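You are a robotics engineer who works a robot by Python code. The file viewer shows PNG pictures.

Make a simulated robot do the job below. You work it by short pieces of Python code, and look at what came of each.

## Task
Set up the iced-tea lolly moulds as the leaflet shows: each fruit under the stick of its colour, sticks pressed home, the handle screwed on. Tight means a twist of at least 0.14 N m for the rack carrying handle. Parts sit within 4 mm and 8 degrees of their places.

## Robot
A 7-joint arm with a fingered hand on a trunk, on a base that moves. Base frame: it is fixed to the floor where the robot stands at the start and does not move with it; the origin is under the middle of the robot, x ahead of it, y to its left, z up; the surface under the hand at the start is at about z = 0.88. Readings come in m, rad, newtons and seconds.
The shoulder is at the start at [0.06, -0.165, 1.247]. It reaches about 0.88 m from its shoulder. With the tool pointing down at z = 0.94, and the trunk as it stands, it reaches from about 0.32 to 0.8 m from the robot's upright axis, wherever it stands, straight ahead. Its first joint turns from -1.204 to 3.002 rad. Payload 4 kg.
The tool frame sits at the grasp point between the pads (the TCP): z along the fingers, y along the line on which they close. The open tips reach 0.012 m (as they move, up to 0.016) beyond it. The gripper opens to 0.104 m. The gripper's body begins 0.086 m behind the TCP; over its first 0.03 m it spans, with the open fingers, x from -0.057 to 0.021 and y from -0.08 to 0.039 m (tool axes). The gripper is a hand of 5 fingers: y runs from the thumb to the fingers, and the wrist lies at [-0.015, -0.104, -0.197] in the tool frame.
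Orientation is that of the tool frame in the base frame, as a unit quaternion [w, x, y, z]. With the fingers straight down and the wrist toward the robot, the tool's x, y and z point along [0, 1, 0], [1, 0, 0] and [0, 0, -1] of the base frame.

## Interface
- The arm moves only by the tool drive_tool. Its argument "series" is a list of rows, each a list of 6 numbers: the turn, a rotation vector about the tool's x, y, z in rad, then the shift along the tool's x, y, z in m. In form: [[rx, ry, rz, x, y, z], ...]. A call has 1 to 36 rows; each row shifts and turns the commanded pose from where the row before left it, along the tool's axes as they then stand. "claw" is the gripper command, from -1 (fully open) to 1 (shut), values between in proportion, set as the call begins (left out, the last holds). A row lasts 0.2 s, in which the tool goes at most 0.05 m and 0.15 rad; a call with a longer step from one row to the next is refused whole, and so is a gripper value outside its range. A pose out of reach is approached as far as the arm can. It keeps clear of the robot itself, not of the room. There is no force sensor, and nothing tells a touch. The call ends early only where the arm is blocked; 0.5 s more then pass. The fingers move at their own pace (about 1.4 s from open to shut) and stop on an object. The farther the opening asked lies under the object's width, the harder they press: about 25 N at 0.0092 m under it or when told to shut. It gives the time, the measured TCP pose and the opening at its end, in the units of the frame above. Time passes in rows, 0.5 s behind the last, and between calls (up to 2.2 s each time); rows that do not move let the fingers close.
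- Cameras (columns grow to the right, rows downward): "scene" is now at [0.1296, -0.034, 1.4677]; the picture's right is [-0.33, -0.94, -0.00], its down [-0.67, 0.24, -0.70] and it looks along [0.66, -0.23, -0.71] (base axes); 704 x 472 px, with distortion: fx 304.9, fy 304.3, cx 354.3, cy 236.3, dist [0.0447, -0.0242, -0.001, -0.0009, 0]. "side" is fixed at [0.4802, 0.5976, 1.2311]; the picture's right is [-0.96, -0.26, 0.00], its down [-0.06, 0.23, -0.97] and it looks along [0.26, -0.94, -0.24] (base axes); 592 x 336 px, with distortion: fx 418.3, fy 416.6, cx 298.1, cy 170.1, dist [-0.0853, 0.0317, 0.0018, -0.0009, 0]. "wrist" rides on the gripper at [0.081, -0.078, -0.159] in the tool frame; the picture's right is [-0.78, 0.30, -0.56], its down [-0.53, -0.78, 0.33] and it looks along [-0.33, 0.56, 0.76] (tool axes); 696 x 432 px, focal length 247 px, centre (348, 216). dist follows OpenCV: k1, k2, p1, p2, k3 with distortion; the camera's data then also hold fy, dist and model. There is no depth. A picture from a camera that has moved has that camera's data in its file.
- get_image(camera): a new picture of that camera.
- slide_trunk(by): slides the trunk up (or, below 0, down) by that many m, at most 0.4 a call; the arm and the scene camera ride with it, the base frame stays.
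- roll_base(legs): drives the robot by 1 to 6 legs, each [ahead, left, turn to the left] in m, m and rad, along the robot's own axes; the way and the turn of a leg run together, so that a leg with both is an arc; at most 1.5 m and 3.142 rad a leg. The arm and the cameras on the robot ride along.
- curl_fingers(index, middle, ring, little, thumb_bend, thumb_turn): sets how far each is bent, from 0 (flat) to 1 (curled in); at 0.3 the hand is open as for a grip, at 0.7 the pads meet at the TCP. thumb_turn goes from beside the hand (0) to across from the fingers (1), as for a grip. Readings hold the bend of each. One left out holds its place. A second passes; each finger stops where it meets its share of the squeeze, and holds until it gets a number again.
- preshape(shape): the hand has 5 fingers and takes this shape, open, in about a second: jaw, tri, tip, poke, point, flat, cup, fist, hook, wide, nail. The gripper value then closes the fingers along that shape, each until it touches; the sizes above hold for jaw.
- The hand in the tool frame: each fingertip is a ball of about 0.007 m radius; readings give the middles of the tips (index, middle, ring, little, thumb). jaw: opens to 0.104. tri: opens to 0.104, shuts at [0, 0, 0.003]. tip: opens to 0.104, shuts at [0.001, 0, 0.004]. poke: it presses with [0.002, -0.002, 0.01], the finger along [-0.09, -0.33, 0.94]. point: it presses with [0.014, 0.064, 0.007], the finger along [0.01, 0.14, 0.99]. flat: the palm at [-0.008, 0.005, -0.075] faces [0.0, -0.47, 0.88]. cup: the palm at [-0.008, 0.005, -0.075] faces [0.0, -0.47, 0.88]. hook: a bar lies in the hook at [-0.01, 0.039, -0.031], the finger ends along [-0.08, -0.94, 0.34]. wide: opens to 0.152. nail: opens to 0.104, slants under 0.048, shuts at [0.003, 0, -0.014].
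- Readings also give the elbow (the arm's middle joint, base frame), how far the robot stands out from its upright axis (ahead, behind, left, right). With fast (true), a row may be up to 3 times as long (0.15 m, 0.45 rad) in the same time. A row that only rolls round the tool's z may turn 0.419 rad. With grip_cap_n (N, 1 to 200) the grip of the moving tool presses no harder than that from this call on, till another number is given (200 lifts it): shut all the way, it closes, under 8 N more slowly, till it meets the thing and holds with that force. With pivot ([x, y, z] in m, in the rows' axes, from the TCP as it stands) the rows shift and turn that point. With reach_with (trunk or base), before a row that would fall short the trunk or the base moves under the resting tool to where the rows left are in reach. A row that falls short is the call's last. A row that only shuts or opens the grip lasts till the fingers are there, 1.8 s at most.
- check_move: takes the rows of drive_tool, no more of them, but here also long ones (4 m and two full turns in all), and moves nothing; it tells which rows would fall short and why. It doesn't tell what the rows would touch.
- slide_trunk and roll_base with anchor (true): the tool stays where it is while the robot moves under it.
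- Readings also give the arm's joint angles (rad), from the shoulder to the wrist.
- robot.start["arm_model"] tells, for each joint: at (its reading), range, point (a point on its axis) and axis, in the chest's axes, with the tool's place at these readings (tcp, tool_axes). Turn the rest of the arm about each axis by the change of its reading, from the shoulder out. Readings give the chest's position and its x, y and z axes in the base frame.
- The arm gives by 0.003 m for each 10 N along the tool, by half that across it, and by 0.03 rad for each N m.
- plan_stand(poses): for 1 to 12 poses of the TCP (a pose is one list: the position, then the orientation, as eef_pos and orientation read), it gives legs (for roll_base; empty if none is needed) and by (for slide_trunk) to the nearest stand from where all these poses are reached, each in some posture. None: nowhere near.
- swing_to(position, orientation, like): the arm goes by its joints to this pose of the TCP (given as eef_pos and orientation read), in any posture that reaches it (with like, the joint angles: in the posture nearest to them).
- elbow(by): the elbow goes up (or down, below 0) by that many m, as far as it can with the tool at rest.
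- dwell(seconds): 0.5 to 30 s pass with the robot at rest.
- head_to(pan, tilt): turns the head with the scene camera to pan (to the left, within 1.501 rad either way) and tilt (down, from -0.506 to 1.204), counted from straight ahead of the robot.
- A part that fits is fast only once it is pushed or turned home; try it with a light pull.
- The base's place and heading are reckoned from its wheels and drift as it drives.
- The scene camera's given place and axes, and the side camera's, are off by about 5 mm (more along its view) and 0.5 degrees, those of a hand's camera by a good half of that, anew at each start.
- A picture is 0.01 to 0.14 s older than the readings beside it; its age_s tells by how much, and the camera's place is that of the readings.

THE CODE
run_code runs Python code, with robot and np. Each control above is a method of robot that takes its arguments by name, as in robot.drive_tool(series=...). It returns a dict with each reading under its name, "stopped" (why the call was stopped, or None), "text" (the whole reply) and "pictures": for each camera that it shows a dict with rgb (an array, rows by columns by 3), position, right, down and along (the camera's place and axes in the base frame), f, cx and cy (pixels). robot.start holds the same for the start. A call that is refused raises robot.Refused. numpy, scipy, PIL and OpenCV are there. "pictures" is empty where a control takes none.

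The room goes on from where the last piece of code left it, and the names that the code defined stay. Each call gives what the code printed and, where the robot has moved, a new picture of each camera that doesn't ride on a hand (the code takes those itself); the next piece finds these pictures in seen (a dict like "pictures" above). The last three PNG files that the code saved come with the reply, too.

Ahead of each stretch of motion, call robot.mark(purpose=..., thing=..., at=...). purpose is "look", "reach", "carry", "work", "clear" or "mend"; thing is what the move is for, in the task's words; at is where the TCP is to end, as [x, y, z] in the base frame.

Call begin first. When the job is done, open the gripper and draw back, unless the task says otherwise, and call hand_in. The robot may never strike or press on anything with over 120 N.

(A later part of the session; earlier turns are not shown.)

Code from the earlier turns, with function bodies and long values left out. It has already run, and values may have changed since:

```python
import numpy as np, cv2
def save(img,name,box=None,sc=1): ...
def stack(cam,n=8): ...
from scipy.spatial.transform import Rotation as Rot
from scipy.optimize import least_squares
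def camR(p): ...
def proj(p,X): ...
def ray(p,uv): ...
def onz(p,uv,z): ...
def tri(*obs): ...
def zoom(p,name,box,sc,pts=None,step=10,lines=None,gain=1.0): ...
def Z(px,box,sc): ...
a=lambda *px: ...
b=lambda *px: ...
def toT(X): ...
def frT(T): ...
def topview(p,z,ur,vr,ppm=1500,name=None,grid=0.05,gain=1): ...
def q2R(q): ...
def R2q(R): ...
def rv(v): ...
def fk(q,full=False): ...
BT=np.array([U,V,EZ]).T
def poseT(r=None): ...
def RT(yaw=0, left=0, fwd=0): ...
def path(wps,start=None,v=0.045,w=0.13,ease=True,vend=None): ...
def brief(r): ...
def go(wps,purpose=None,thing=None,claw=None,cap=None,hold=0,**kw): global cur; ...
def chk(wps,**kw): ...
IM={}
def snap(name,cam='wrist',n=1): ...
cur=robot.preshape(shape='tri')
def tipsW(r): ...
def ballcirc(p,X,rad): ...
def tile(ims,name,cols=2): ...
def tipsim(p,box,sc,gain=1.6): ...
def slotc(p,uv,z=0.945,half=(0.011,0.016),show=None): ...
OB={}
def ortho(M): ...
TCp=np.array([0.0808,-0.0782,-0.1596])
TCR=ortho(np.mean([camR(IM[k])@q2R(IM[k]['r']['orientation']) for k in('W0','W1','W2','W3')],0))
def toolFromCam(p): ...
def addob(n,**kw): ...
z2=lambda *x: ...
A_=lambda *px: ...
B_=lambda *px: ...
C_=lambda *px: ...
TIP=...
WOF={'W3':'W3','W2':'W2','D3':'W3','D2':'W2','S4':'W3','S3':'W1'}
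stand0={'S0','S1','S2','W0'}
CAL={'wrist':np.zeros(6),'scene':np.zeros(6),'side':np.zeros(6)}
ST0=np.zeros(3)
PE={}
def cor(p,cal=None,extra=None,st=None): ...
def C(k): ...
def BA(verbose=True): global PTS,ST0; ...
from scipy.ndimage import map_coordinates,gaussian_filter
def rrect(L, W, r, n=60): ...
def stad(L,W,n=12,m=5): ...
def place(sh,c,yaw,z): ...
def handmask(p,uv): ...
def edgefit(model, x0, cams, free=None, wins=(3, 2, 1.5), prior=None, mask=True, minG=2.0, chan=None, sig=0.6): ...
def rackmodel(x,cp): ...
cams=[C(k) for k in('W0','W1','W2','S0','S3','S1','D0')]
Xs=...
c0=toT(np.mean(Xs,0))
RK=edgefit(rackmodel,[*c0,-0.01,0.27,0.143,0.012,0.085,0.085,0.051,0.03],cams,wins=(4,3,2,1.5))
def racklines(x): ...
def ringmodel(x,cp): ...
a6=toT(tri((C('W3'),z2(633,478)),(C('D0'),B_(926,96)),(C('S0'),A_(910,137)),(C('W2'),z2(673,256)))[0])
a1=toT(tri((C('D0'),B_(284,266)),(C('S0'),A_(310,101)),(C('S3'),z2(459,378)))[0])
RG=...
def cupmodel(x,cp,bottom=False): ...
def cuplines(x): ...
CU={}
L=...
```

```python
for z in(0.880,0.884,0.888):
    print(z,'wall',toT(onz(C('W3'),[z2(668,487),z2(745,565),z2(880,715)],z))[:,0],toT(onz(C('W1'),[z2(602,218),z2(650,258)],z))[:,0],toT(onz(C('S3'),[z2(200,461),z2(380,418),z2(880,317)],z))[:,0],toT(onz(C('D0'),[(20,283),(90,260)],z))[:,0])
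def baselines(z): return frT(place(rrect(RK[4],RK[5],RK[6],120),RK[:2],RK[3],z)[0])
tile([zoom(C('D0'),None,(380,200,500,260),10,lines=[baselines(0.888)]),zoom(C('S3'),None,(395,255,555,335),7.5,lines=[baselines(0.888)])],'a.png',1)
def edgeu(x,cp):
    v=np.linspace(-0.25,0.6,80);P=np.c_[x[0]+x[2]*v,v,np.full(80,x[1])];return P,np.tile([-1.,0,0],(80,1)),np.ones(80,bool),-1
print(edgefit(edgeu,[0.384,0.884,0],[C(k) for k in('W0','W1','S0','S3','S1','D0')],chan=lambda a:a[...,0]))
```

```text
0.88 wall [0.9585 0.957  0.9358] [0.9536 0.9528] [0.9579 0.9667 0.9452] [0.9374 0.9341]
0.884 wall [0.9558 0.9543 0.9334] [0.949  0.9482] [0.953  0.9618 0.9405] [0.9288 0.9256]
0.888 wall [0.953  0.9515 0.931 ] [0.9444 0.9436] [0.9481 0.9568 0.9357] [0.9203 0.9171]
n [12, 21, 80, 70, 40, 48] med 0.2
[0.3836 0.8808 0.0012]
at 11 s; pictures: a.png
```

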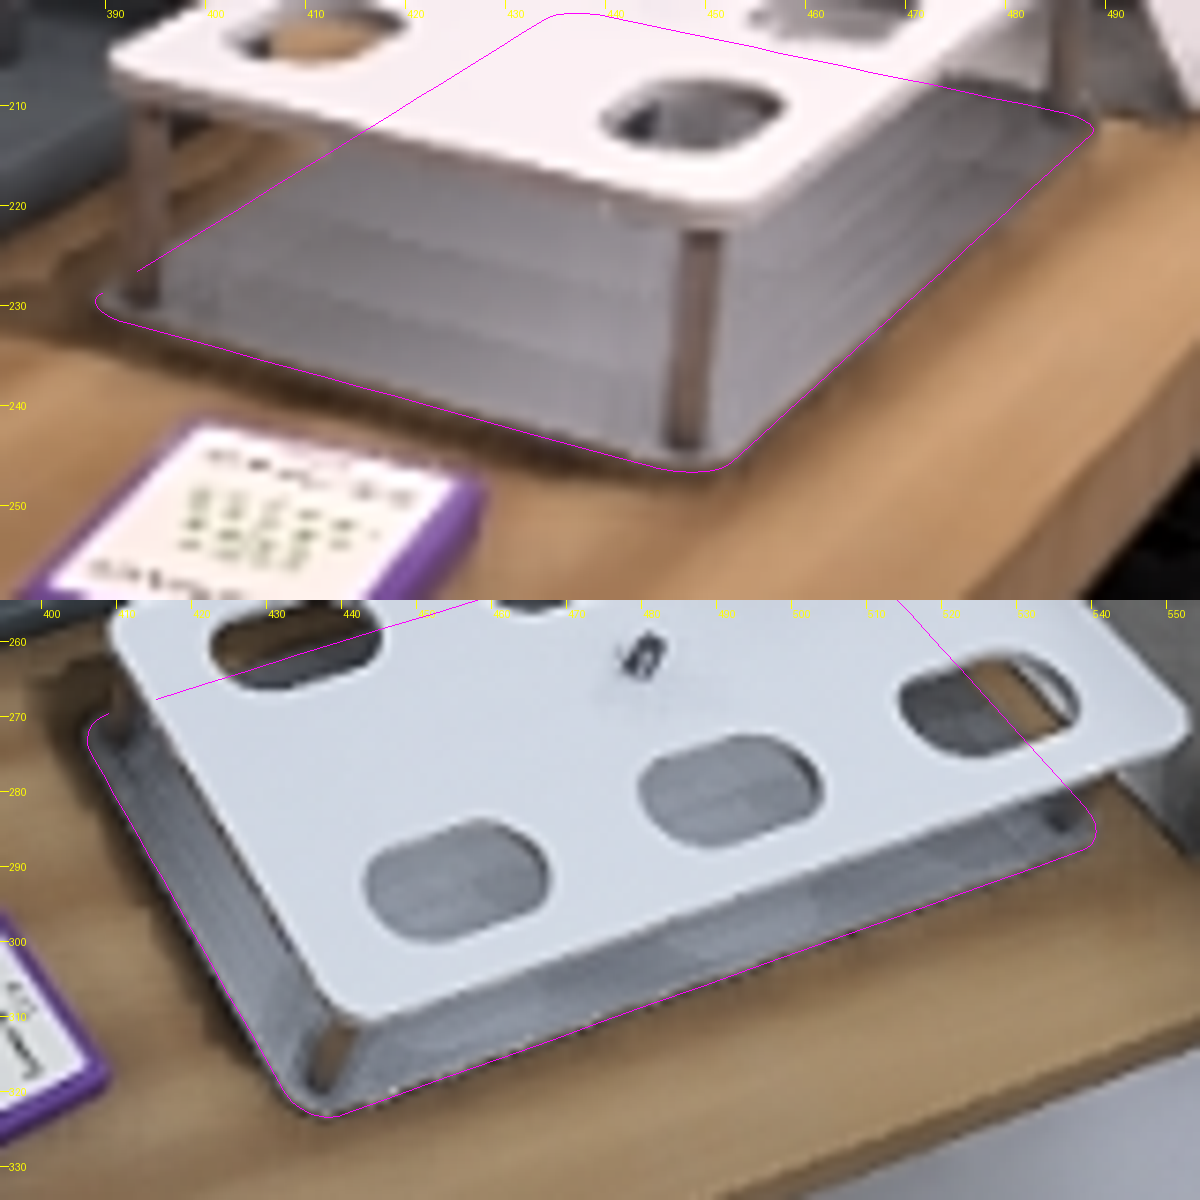

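```python
_poseR=poseT
def poseT(r=None):
    if r is not None: return _poseR(r)
    p=robot.get_image(camera='wrist')['pictures']['wrist'];P,R=toolFromCam(p);return toT(P),BT.T@R
def grip(claw,cap=None,purpose=None,thing=None,n=1):
    global cur
    if purpose: robot.mark(purpose=purpose,thing=thing,at=cur['eef_pos'])
    a={'grip_cap_n':cap} if cap else {}
    cur=robot.drive_tool(series=[[0]*6]*n,claw=float(claw),**a);brief(cur);print('  tips',cur['fingertips'],cur['bend'])
TZ=np.array([0,0,0.004])
def cuppick(j): return np.array([0.8818+0.0007*j,-0.1194+0.0874*j,0.962])
def hole(row,col): # row 0 back,1 front; col 0 left..2 right
    return np.array([RK[0],RK[1],0])+rv([0,0,RK[3]])@[(0.5-row)*0.084,(1-col)*0.0844,0]
Rg=RT(-0.5,20);G=cuppick(0)-Rg@TZ
go([(G+[-0.003,0.001,0.036],Rg,0.03),(G,Rg,0.015)],'reach','mould',claw=0.2)
W4=snap('W4');zoom(C('W4'),'a.png',(200,130,440,340),5,lines=cuplines(CU[0]),gain=1.3)
D4=snap('D4','side',2);zoom(C('D4'),'b.png',(240,90,360,200),8)
```

```text
t 12.9 P [ 0.8839 -0.1192  0.9664] w 0.0404 stop None q [1.185, 0.559, -0.876, 0.757, 0.613, -1.011, 0.059] elb [ 0.455 -0.065  1.148]
  err mm [ 2.  -0.7  0.6] deg [ 0.06 -0.41 -0.11] rows 5
at 13 s; pictures: scene, side, a.png, b.png
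```

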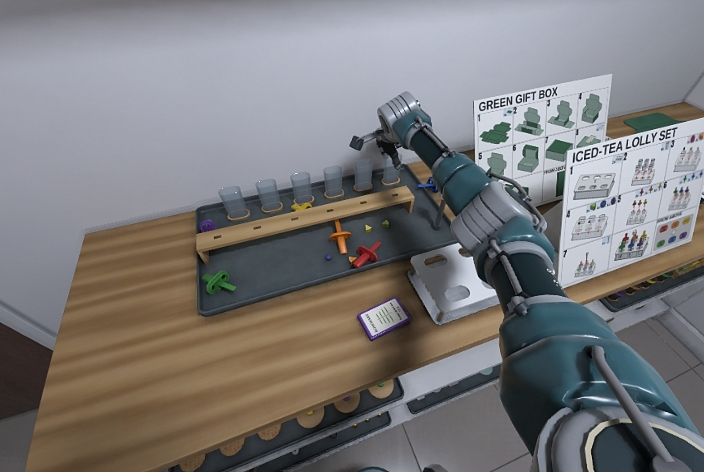

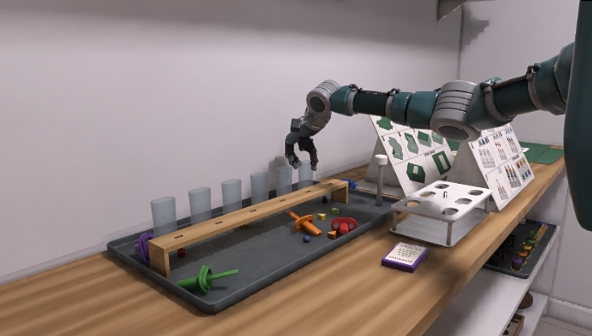

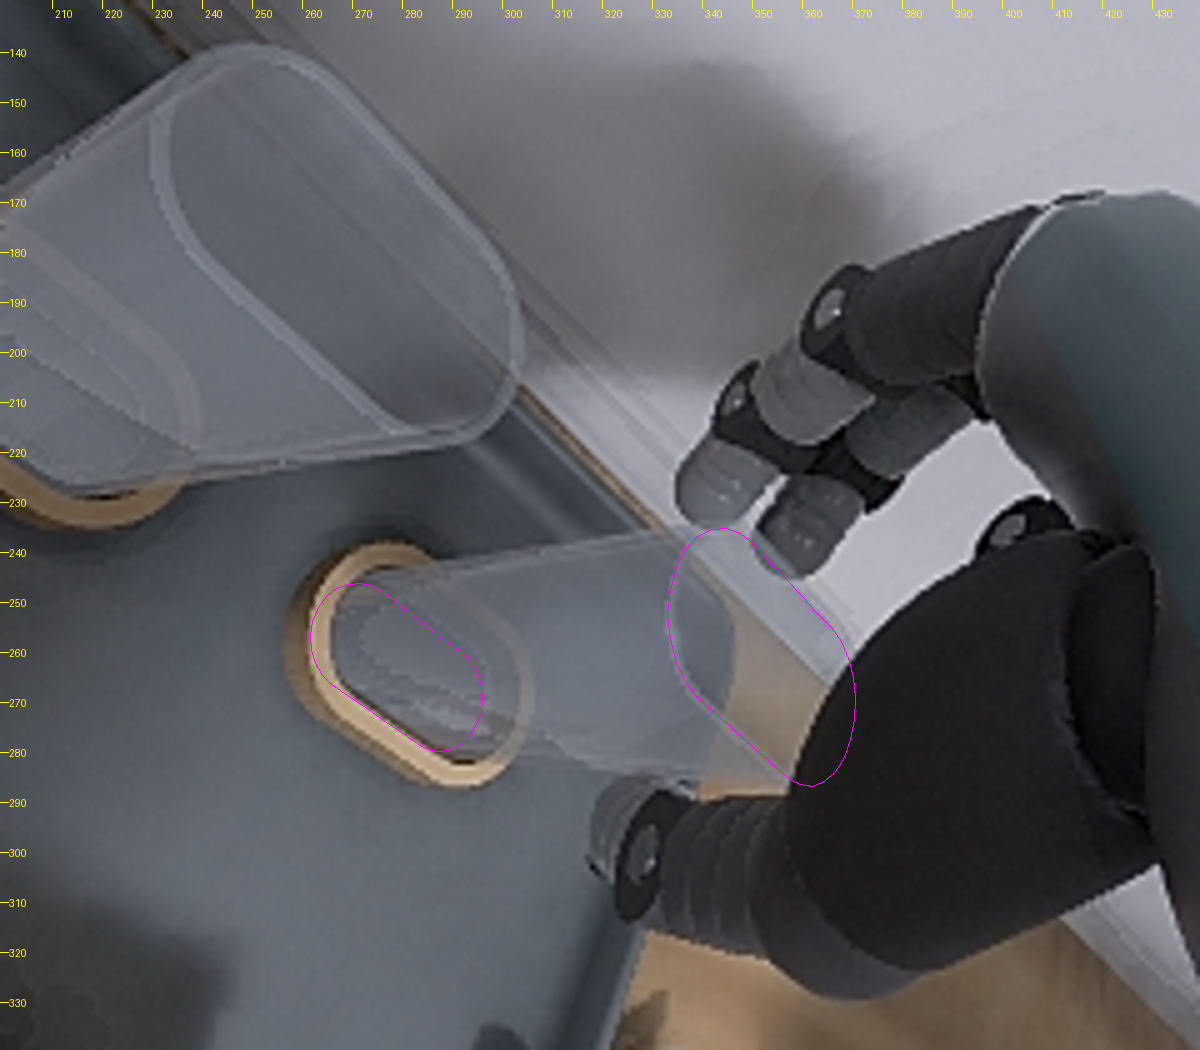

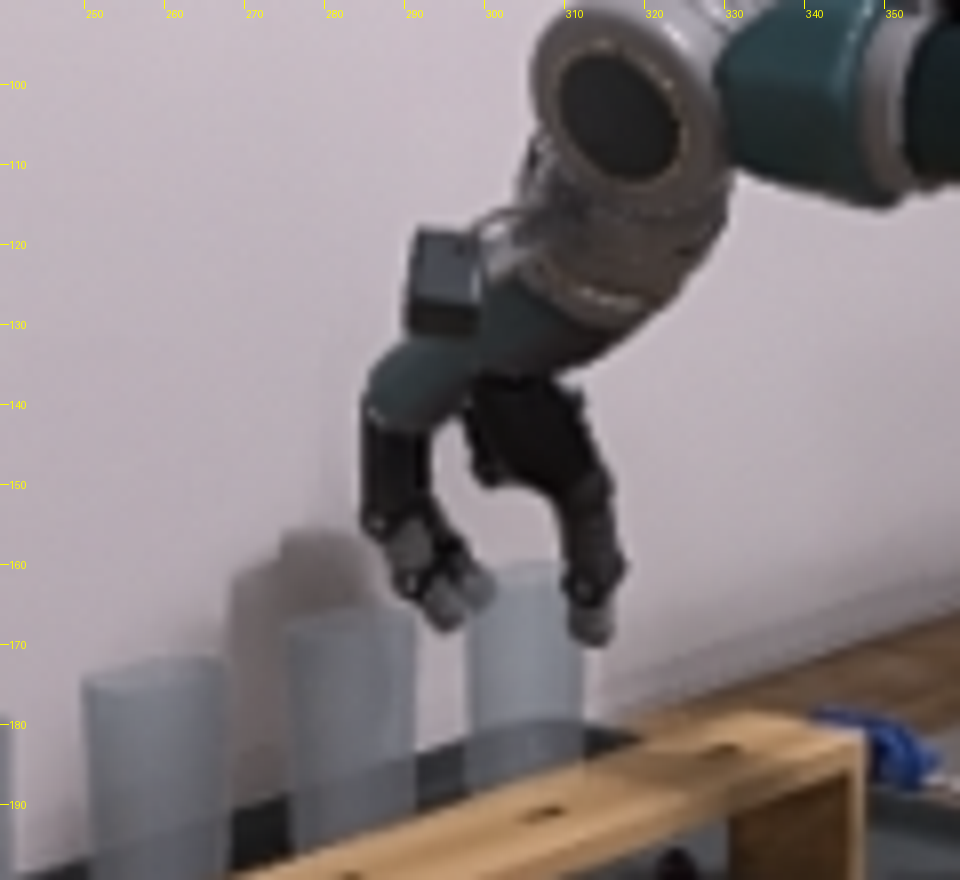

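```python
print(poseT()[0],G)
go([(G,Rg)],'reach','mould',claw=1,cap=10,hold=4)
print(cur['fingertips'])
W5=snap('W5')
go([(G+[0,0,0.02],Rg,0.015),(G+[-0.02,0.003,0.085],Rg,0.04)],'carry','mould')
W6=snap('W6');D6=snap('D6','side',2)
def cupInHand(G,Rg,j):  # nominal lines of the mould as held now
    P,R=poseT();x=[*cuppick(j)[:2],0.977,-0.0087,0.051,0.0292,0.006,0.888]
    return [frT((toT(l)-G)@Rg@R.T+P) for l in cuplines(x)]
L=cupInHand(G,Rg,0)
zoom(C('W6'),'a.png',(220,170,420,340),6,lines=L,gain=1.3);zoom(C('D6'),'b.png',(260,80,360,190),8,lines=L)
```

```text
[ 0.8838 -0.1187  0.9664] [ 0.8818 -0.118   0.9658]
t 14.9 P [ 0.8816 -0.1169  0.9655] w 0.0239 stop None q [1.185, 0.56, -0.88, 0.764, 0.613, -1.026, 0.059] elb [ 0.454 -0.064  1.148]
  err mm [-1.6  0.7  0.5] deg [-0.22  0.32  0.  ] rows 5
[[0.0081, 0.0197, 0.004], [-0.0082, 0.0193, 0.005], [-0.0248, -0.0071, -0.0637], [-0.0361, -0.0085, -0.0687], [-0.0002, -0.0191, 0.0027]]
t 16.4 P [ 0.8617 -0.1156  1.0515] w 0.0239 stop None q [1.26, 0.66, -0.874, 0.984, 0.658, -1.23, 0.084] elb [ 0.444 -0.094  1.171]
  err mm [-0.7 -0.8 -0.8] deg [0.12 0.04 0.01] rows 5
at 16 s; pictures: scene, side, a.png, b.png
```

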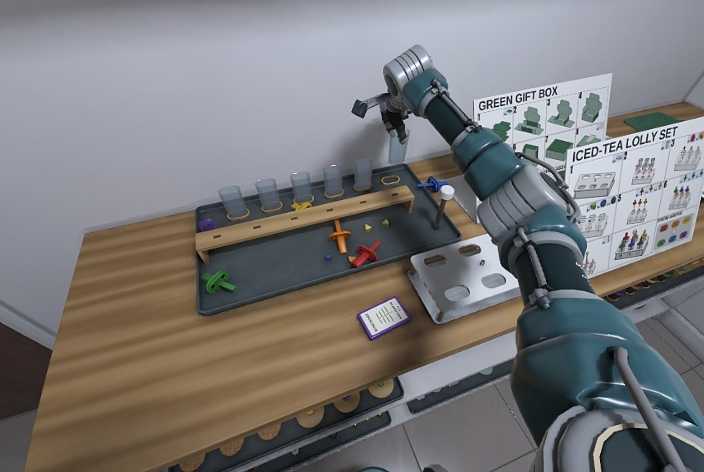

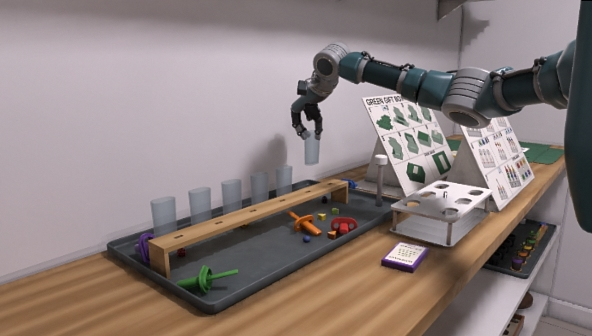

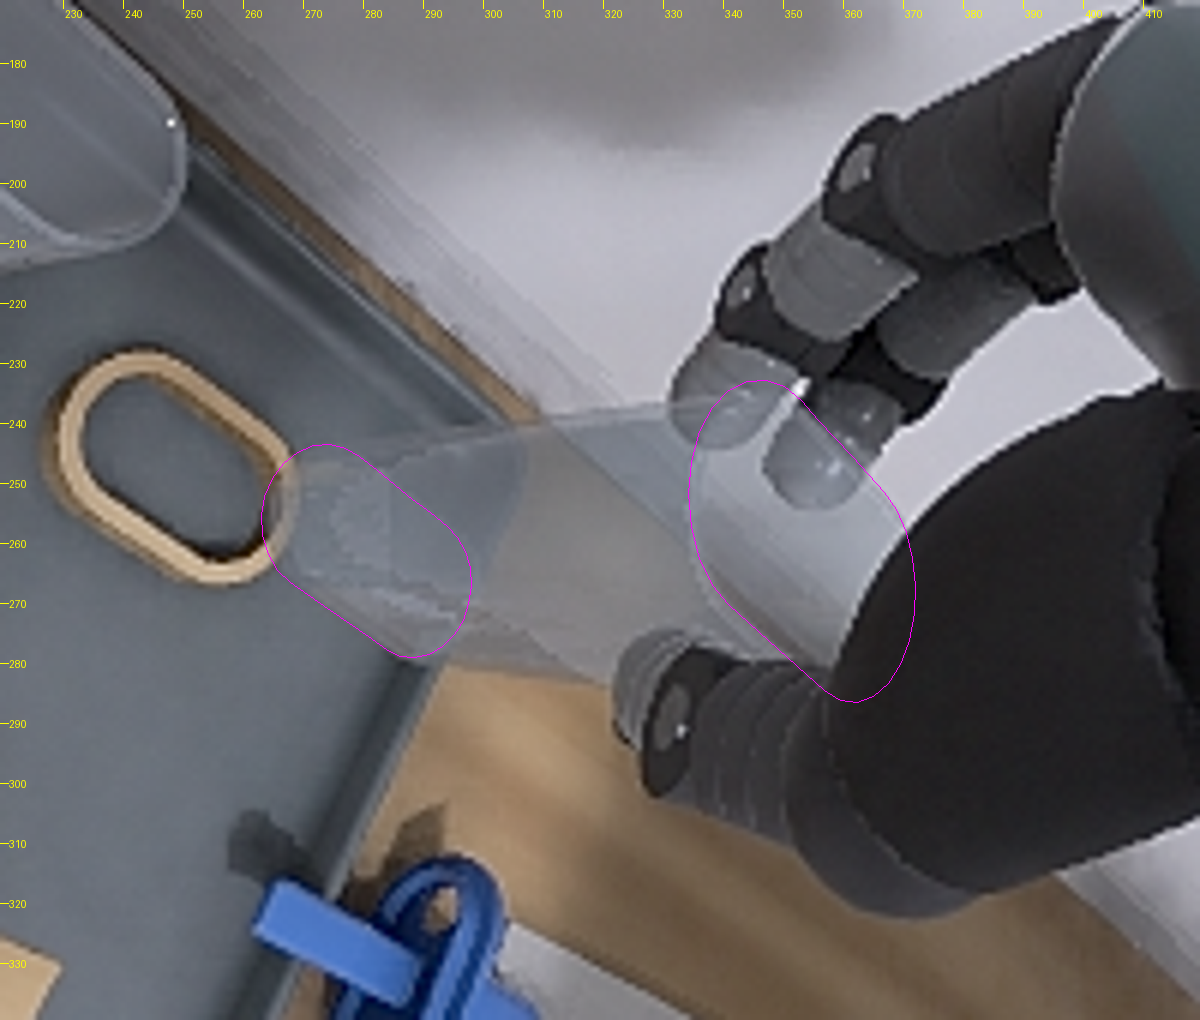

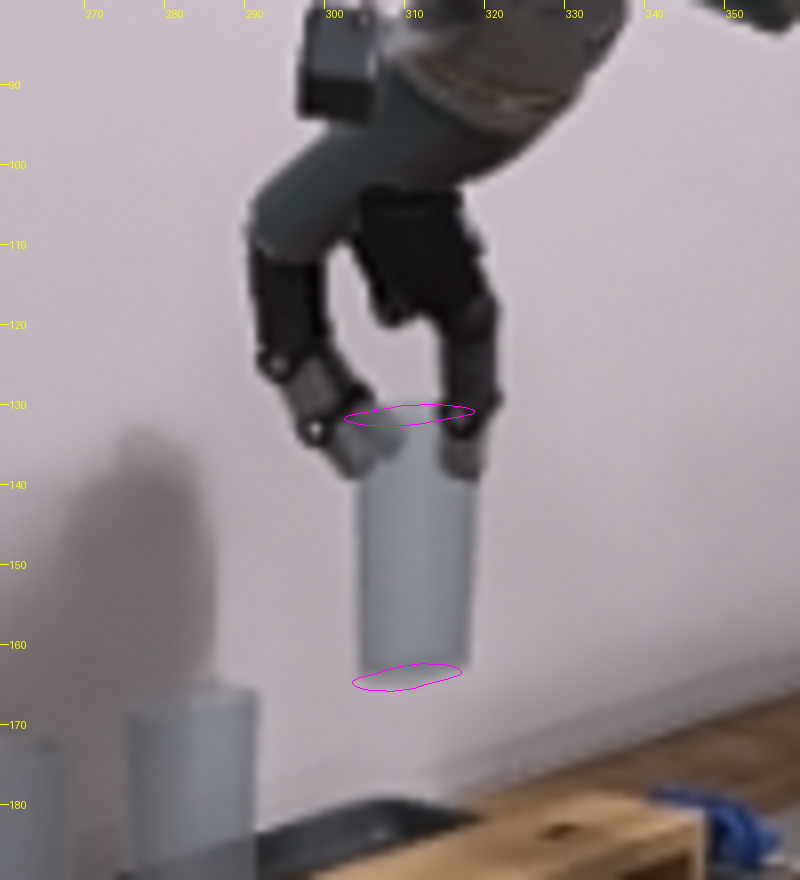

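```python
_poseC=poseT
def meas():
    P1,R1=_poseC();P2,R2=_poseR(cur);return (P1+P2)/2,ortho(R1+R2)
CMD=list(meas());LOG=[]
def poseT(r=None): return _poseR(r) if r is not None else (CMD[0].copy(),CMD[1].copy())
def go(wps,purpose=None,thing=None,claw=None,cap=None,hold=0,gain=0.35,**kw):
    global cur
    rows,Q,RR=path(wps,**kw)
    if purpose: robot.mark(purpose=purpose,thing=thing,at=frT(Q[-1]).tolist())
    rows=rows.tolist()+[[0]*6]*hold
    for i in range(0,len(rows),36):
        a={}
        if claw is not None and i==0: a['claw']=float(claw)
        if cap is not None: a['grip_cap_n']=cap
        cur=robot.drive_tool(series=rows[i:i+36],**a)
        if cur['stopped']: break
    P,R=meas();brief(cur);e=P-Q[-1];w=Rot.from_matrix(R@RR[-1].T).as_rotvec()
    print('  err mm',(e*1000).round(1),'deg',np.degrees(w).round(2),'rows',len(rows),' eef-cam',((_poseR(cur)[0]-P)*2000).round(1))
    if cur['stopped']: gain=1; print(cur['text'])
    CMD[0]=Q[-1]+gain*e;CMD[1]=rv(gain*w)@RR[-1];LOG.append((Q[-1],e,w))
    return cur
def CW(k,pose=None):
    # wrist picture placed by a given tool pose (table frame)
    P,R=pose or IM[k]['pose'];p=dict(IM[k]);Rb=BT@R;M=TCR@Rb.T
    p.update(position=frT(P)+Rb@TCp,right=M[0],down=M[1],along=M[2]);return cor(p,extra=PE.get(k))
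_snap=snap
def snap(name,cam='wrist',n=1):
    p=_snap(name,cam,n);P,R=meas();p['pose']=(0.5*P+0.5*CMD[0],ortho(R+CMD[1]));return p
Rp=RT(0,20);Gp=hole(0,2)+[0,0,0.962]-Rp@TZ
wps=[([0.78,-0.11,1.105],Rg),([0.66,-0.15,1.125],Rp),([0.565,-0.225,1.085],Rp),(Gp+[0,0,0.066],Rp,0.025)]
chk(wps+[(Gp,Rp)])
go(wps,'carry','mould')
W7=snap('W7');D7=snap('D7','side',2);S7=snap('S7','scene',2)
L=cupInHand(G,Rg,0)+racklines(RK)
zoom(CW('W7'),'a.png',(200,170,400,340),6,lines=L,gain=1);zoom(C('D7'),'b.png',(380,110,500,220),9,lines=L)
```

```text
every row is in reach
fingertips at the last pose, as now bent (base frame): [[0.417, -0.445, 0.96], [0.411, -0.459, 0.965], [0.394, -0.442, 1.037], [0.389, -0.45, 1.045], [0.379, -0.435, 0.963]]
t 19.8 P [ 0.5455 -0.2363  1.0312] w 0.0239 stop None q [0.74, 1.833, -0.956, 2.019, 1.054, -0.805, 0.438] elb [ 0.132 -0.231  1.306]
  err mm [-0.9  0.8  0.1] deg [0.08 0.04 0.02] rows 12  eef-cam [ 0.4 -0.8 -1.3]
at 20 s; pictures: scene, side, a.png, b.png
```

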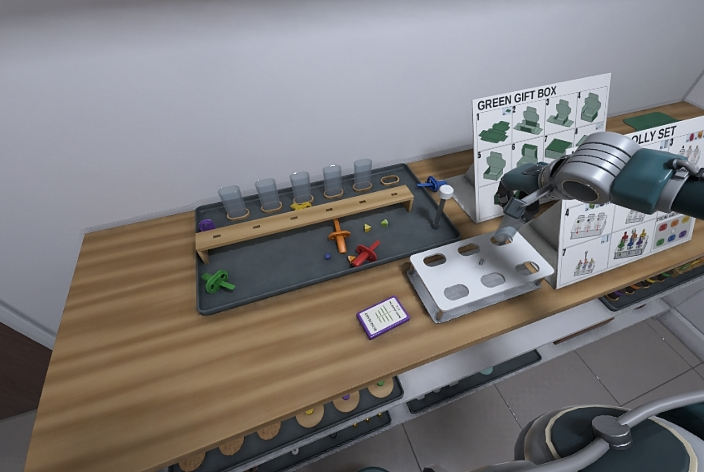

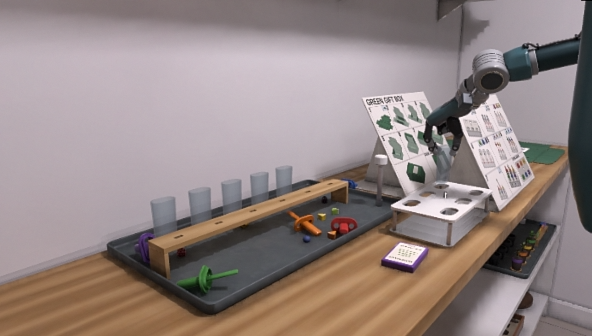

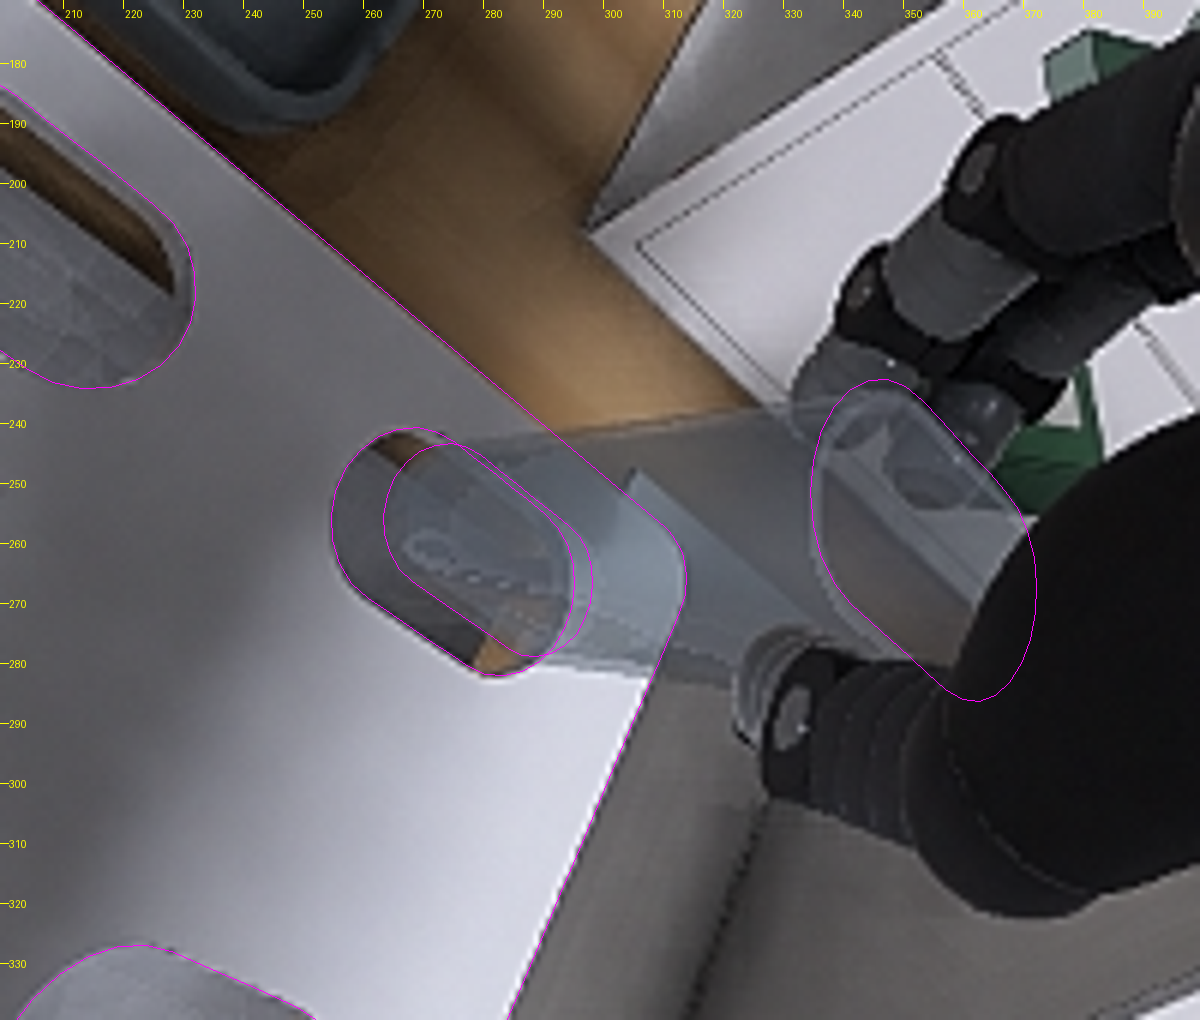

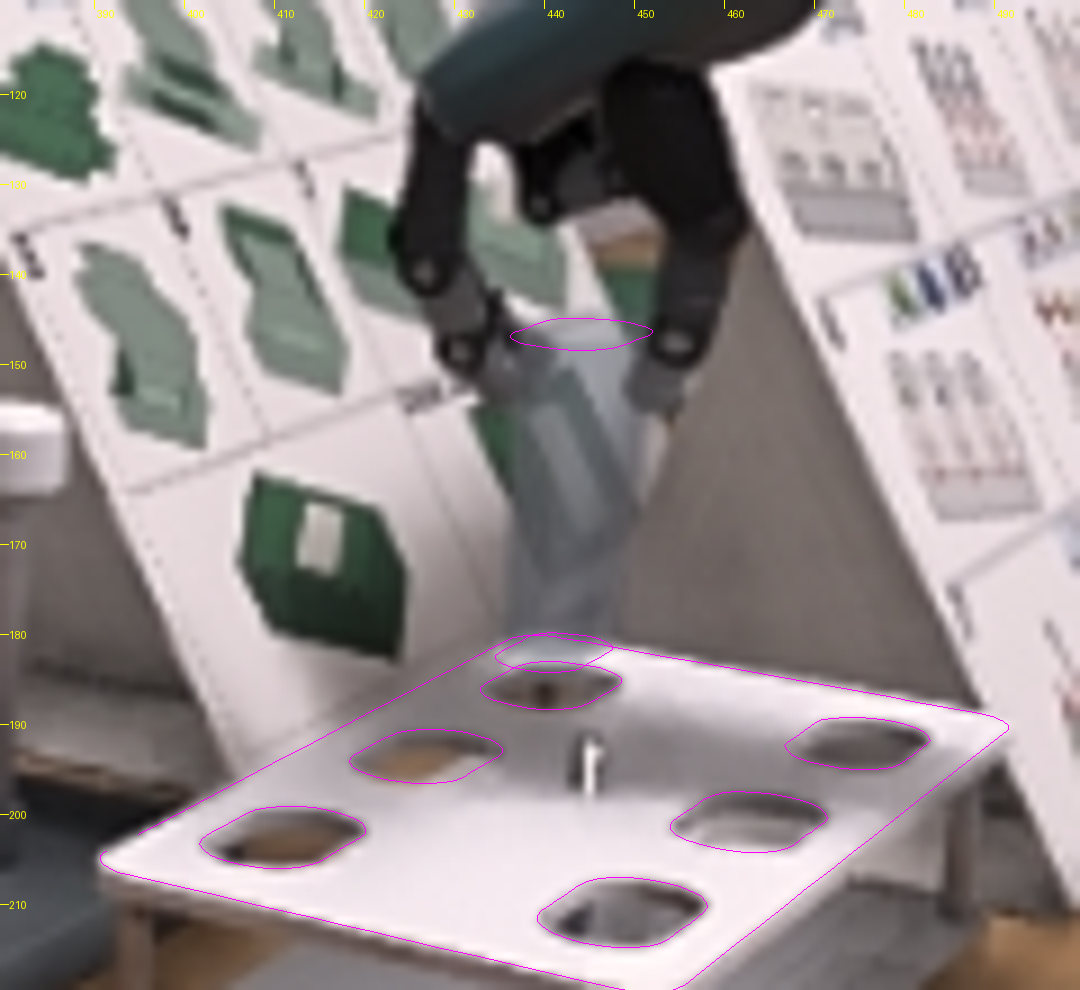

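```python
Gp2=Gp+[0.001,0,0.0003]
go([(Gp2+[0,0,0.05],Rp,0.012),(Gp2+[0,0,0.008],Rp,0.018),(Gp2,Rp,0.006)],'carry','mould')
W8=snap('W8')
grip(0.2,purpose='clear',thing='mould')
go([(Gp2+[0,0,0.035],Rp,0.025),(Gp2+[0.01,0.03,0.085],Rp)],'clear','mould')
W9=snap('W9');D9=snap('D9','side',2)
def cupat(c,yaw=0): return cuplines([c[0],c[1],0.977,yaw,0.051,0.0292,0.006,0.888])
L=cupat(hole(0,2))+racklines(RK)
zoom(CW('W9'),'a.png',(180,190,400,360),6,lines=L,gain=1.2);zoom(C('D9'),'b.png',(380,130,500,240),9,lines=L[:1])
save(IM['W5']['rgb'],'c.png',None,2)
```

```text
t 21.3 P [ 0.5472 -0.2363  0.9668] w 0.0239 stop None q [0.686, 1.758, -1.079, 1.979, 0.831, -0.7, 0.606] elb [ 0.153 -0.237  1.285]
  err mm [0.7 0.5 0.6] deg [ 0.06 -0.25  0.09] rows 6  eef-cam [-1.5 -0.2  0.2]
t 23.6 P [ 0.5467 -0.2349  0.9671] w 0.0418 stop None q [0.686, 1.759, -1.082, 1.984, 0.824, -0.698, 0.611] elb [ 0.153 -0.237  1.285]
  tips [[0.0096, 0.0286, 0.0041], [-0.0089, 0.0279, 0.0039], [-0.0249, -0.0064, -0.0556], [-0.0355, -0.0082, -0.0628], [0.0005, -0.0294, 0.0029]] [0.54, 0.54, 0.95, 0.96, 0.54, 1.0]
t 24.8 P [ 0.5576 -0.206   1.0521] w 0.0418 stop None q [0.744, 1.782, -0.864, 2.072, 1.04, -0.934, 0.478] elb [ 0.146 -0.233  1.295]
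  err mm [-0.3  0.6 -0.1] deg [-0.02 -0.21  0.07] rows 4  eef-cam [1.4 0.1 2.3]
at 25 s; pictures: scene, side, a.png, b.png, c.png
```

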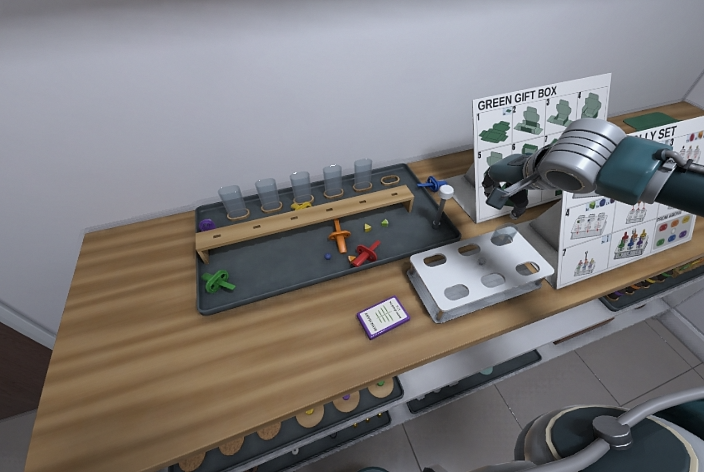

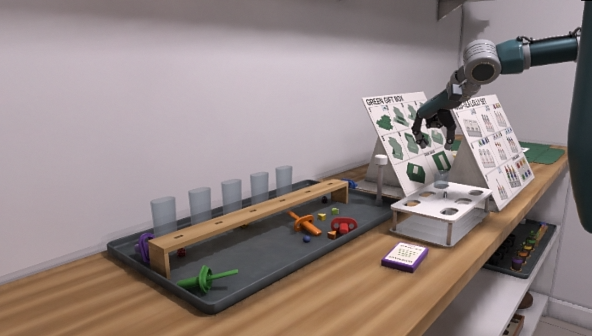

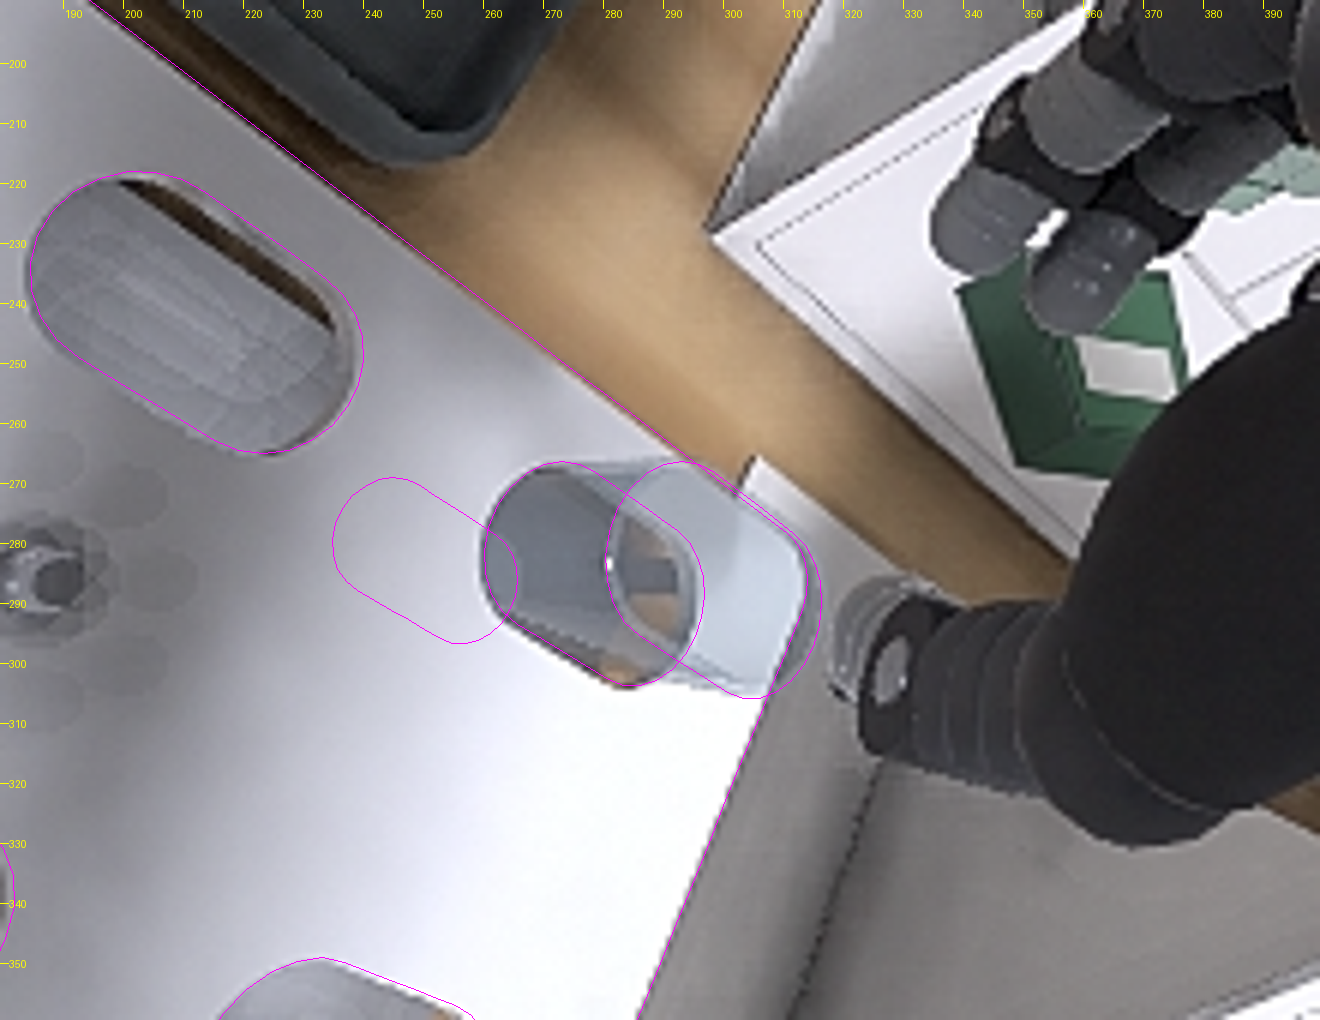

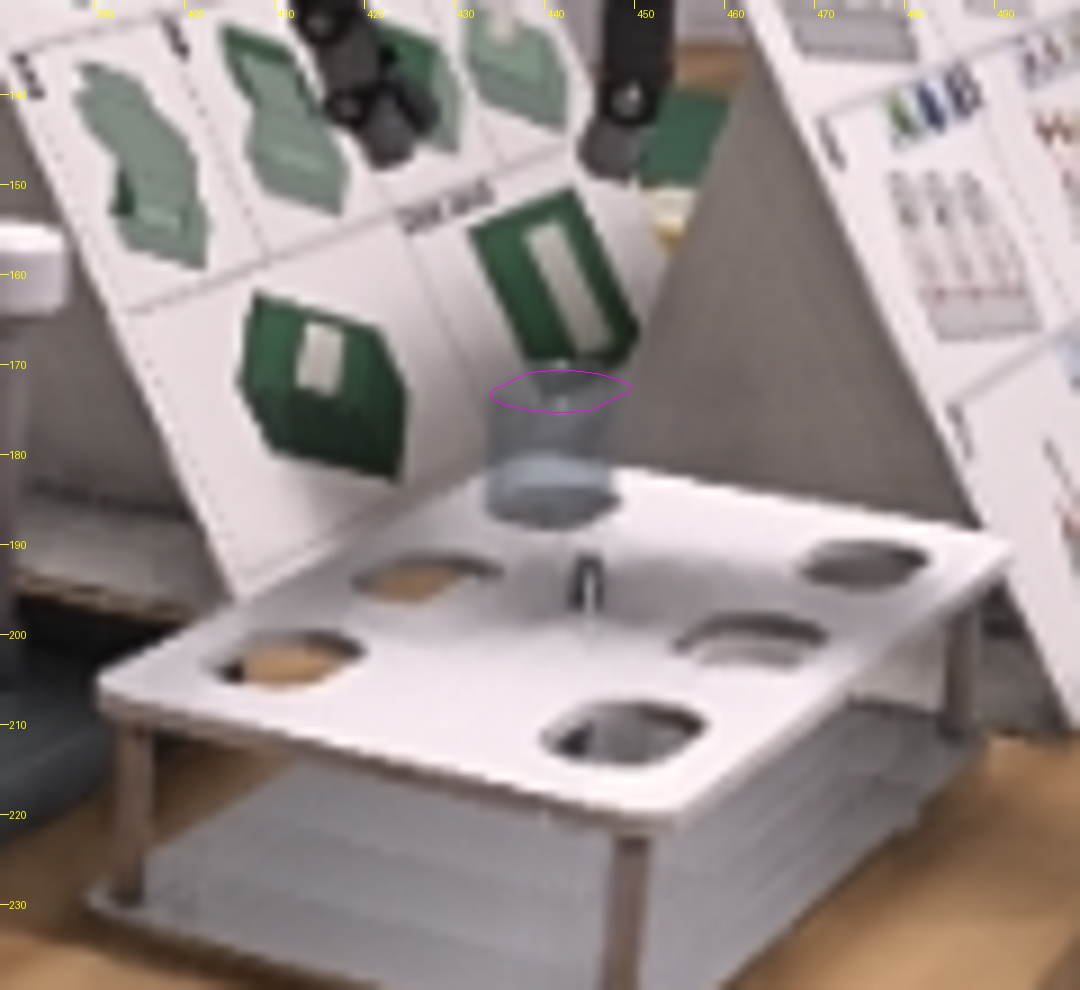

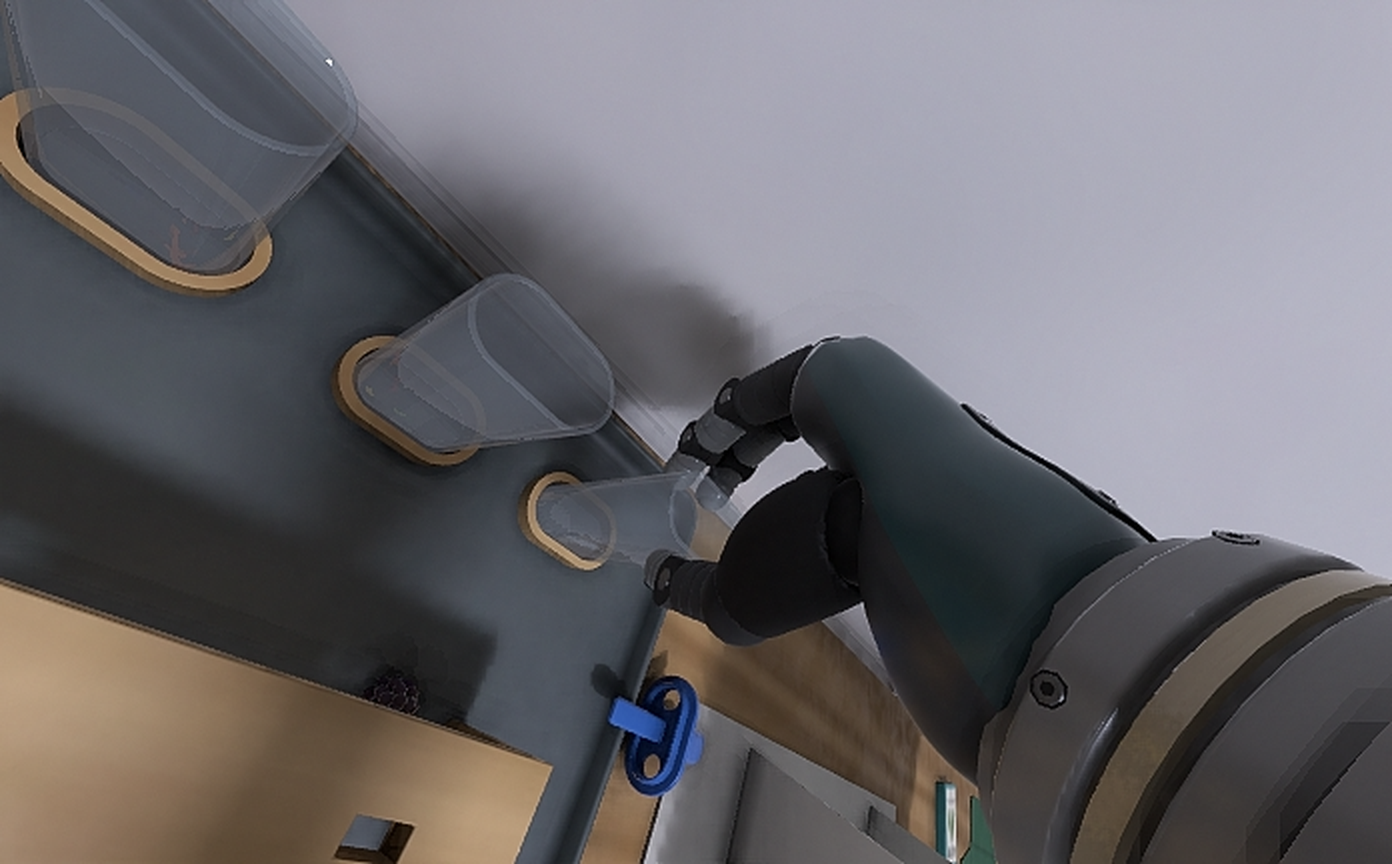

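```python
def fetchcup(j,left,row,col,via,pre=[]):
    global G,Rg,Rp,Gp,JJ
    JJ=j;Rg=RT(-0.5,left);G=cuppick(j)-Rg@TZ;Rp=RT(0,left);Gp=hole(row,col)+[0,0,0.962]-Rp@TZ
    wps=pre+[(G+[-0.06,0,0.085],Rg),(G+[-0.004,0,0.04],Rg,0.035),(G,Rg,0.016)]
    go(wps,'reach','mould',claw=0.2)
    if cur['stopped']: return
    snap('Wc%d'%j)
    grip(1,10,'reach','mould')
    if not 0.021<cur['width']<0.028: print('odd width');return
    go([(G+[0,0,0.02],Rg,0.015),(G+[-0.025,0,0.09],Rg,0.04)]+[(x,Rp) for x in via]+[(Gp+[0.008,0.003,0.10],Rp),(Gp+[0.0005,0,0.066],Rp,0.025)],'carry','mould')
    snap('Wh%d'%j);snap('Dh%d'%j,'side',2)
    L=cupInHand(G,Rg,j)+racklines(RK)
    zoom(CW('Wh%d'%j),'a.png',(200,170,400,340),6,lines=L,gain=1.2);zoom(C('Dh%d'%j),'b.png',(380,120,500,230),8,lines=L[:2])
    save(IM['Wc%d'%j]['rgb'],'c.png',None,2)
def setcup(d=(0,0)):
    G2=Gp+[d[0],d[1],0.0003]
    go([(G2+[0,0,0.05],Rp,0.012),(G2+[0,0,0.008],Rp,0.018),(G2,Rp,0.006)],'carry','mould')
    if cur['stopped']: raise Exception('stopped')
    snap('Ws%d'%JJ)
    grip(0.2,purpose='clear',thing='mould')
    return [(G2+[0,0,0.035],Rp,0.025),(G2+[0.015,0.02,0.085],Rp)]
fetchcup(1,20,1,2,[[0.76,-0.05,1.105],[0.62,-0.14,1.125]],pre=[([0.66,-0.12,1.085],RT(0,20))])
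```

```text
t 27.8 P [ 0.8834 -0.0306  0.9652] w 0.0413 stop None q [1.183, 0.49, -0.962, 0.892, 0.541, -1.121, 0.264] elb [ 0.464 -0.046  1.142]
  err mm [ 1.5 -0.1 -1.5] deg [ 0.02 -0.16 -0.03] rows 13  eef-cam [-1.3  0.4  1.8]
t 29.3 P [ 0.8833 -0.0306  0.9651] w 0.0238 stop None q [1.183, 0.49, -0.962, 0.894, 0.541, -1.121, 0.265] elb [ 0.464 -0.046  1.142]
  tips [[0.0093, 0.0181, 0.0047], [-0.0074, 0.0195, 0.0043], [-0.0244, -0.0068, -0.0596], [-0.0362, -0.0071, -0.0659], [-0.0004, -0.0205, 0.0029]] [0.61, 0.61, 0.98, 0.99, 0.6, 1.0]
t 33.9 P [ 0.4631 -0.2386  1.0332] w 0.0227 stop None q [0.909, 2.079, -1.241, 2.199, 1.026, -0.653, 0.454] elb [ 0.062 -0.208  1.344]
  err mm [ 0.3 -1.8  1. ] deg [ 0.05 -0.06 -0.  ] rows 18  eef-cam [ 0.2 -0.4  0.9]
at 34 s; pictures: scene, side, a.png, b.png, c.png
```

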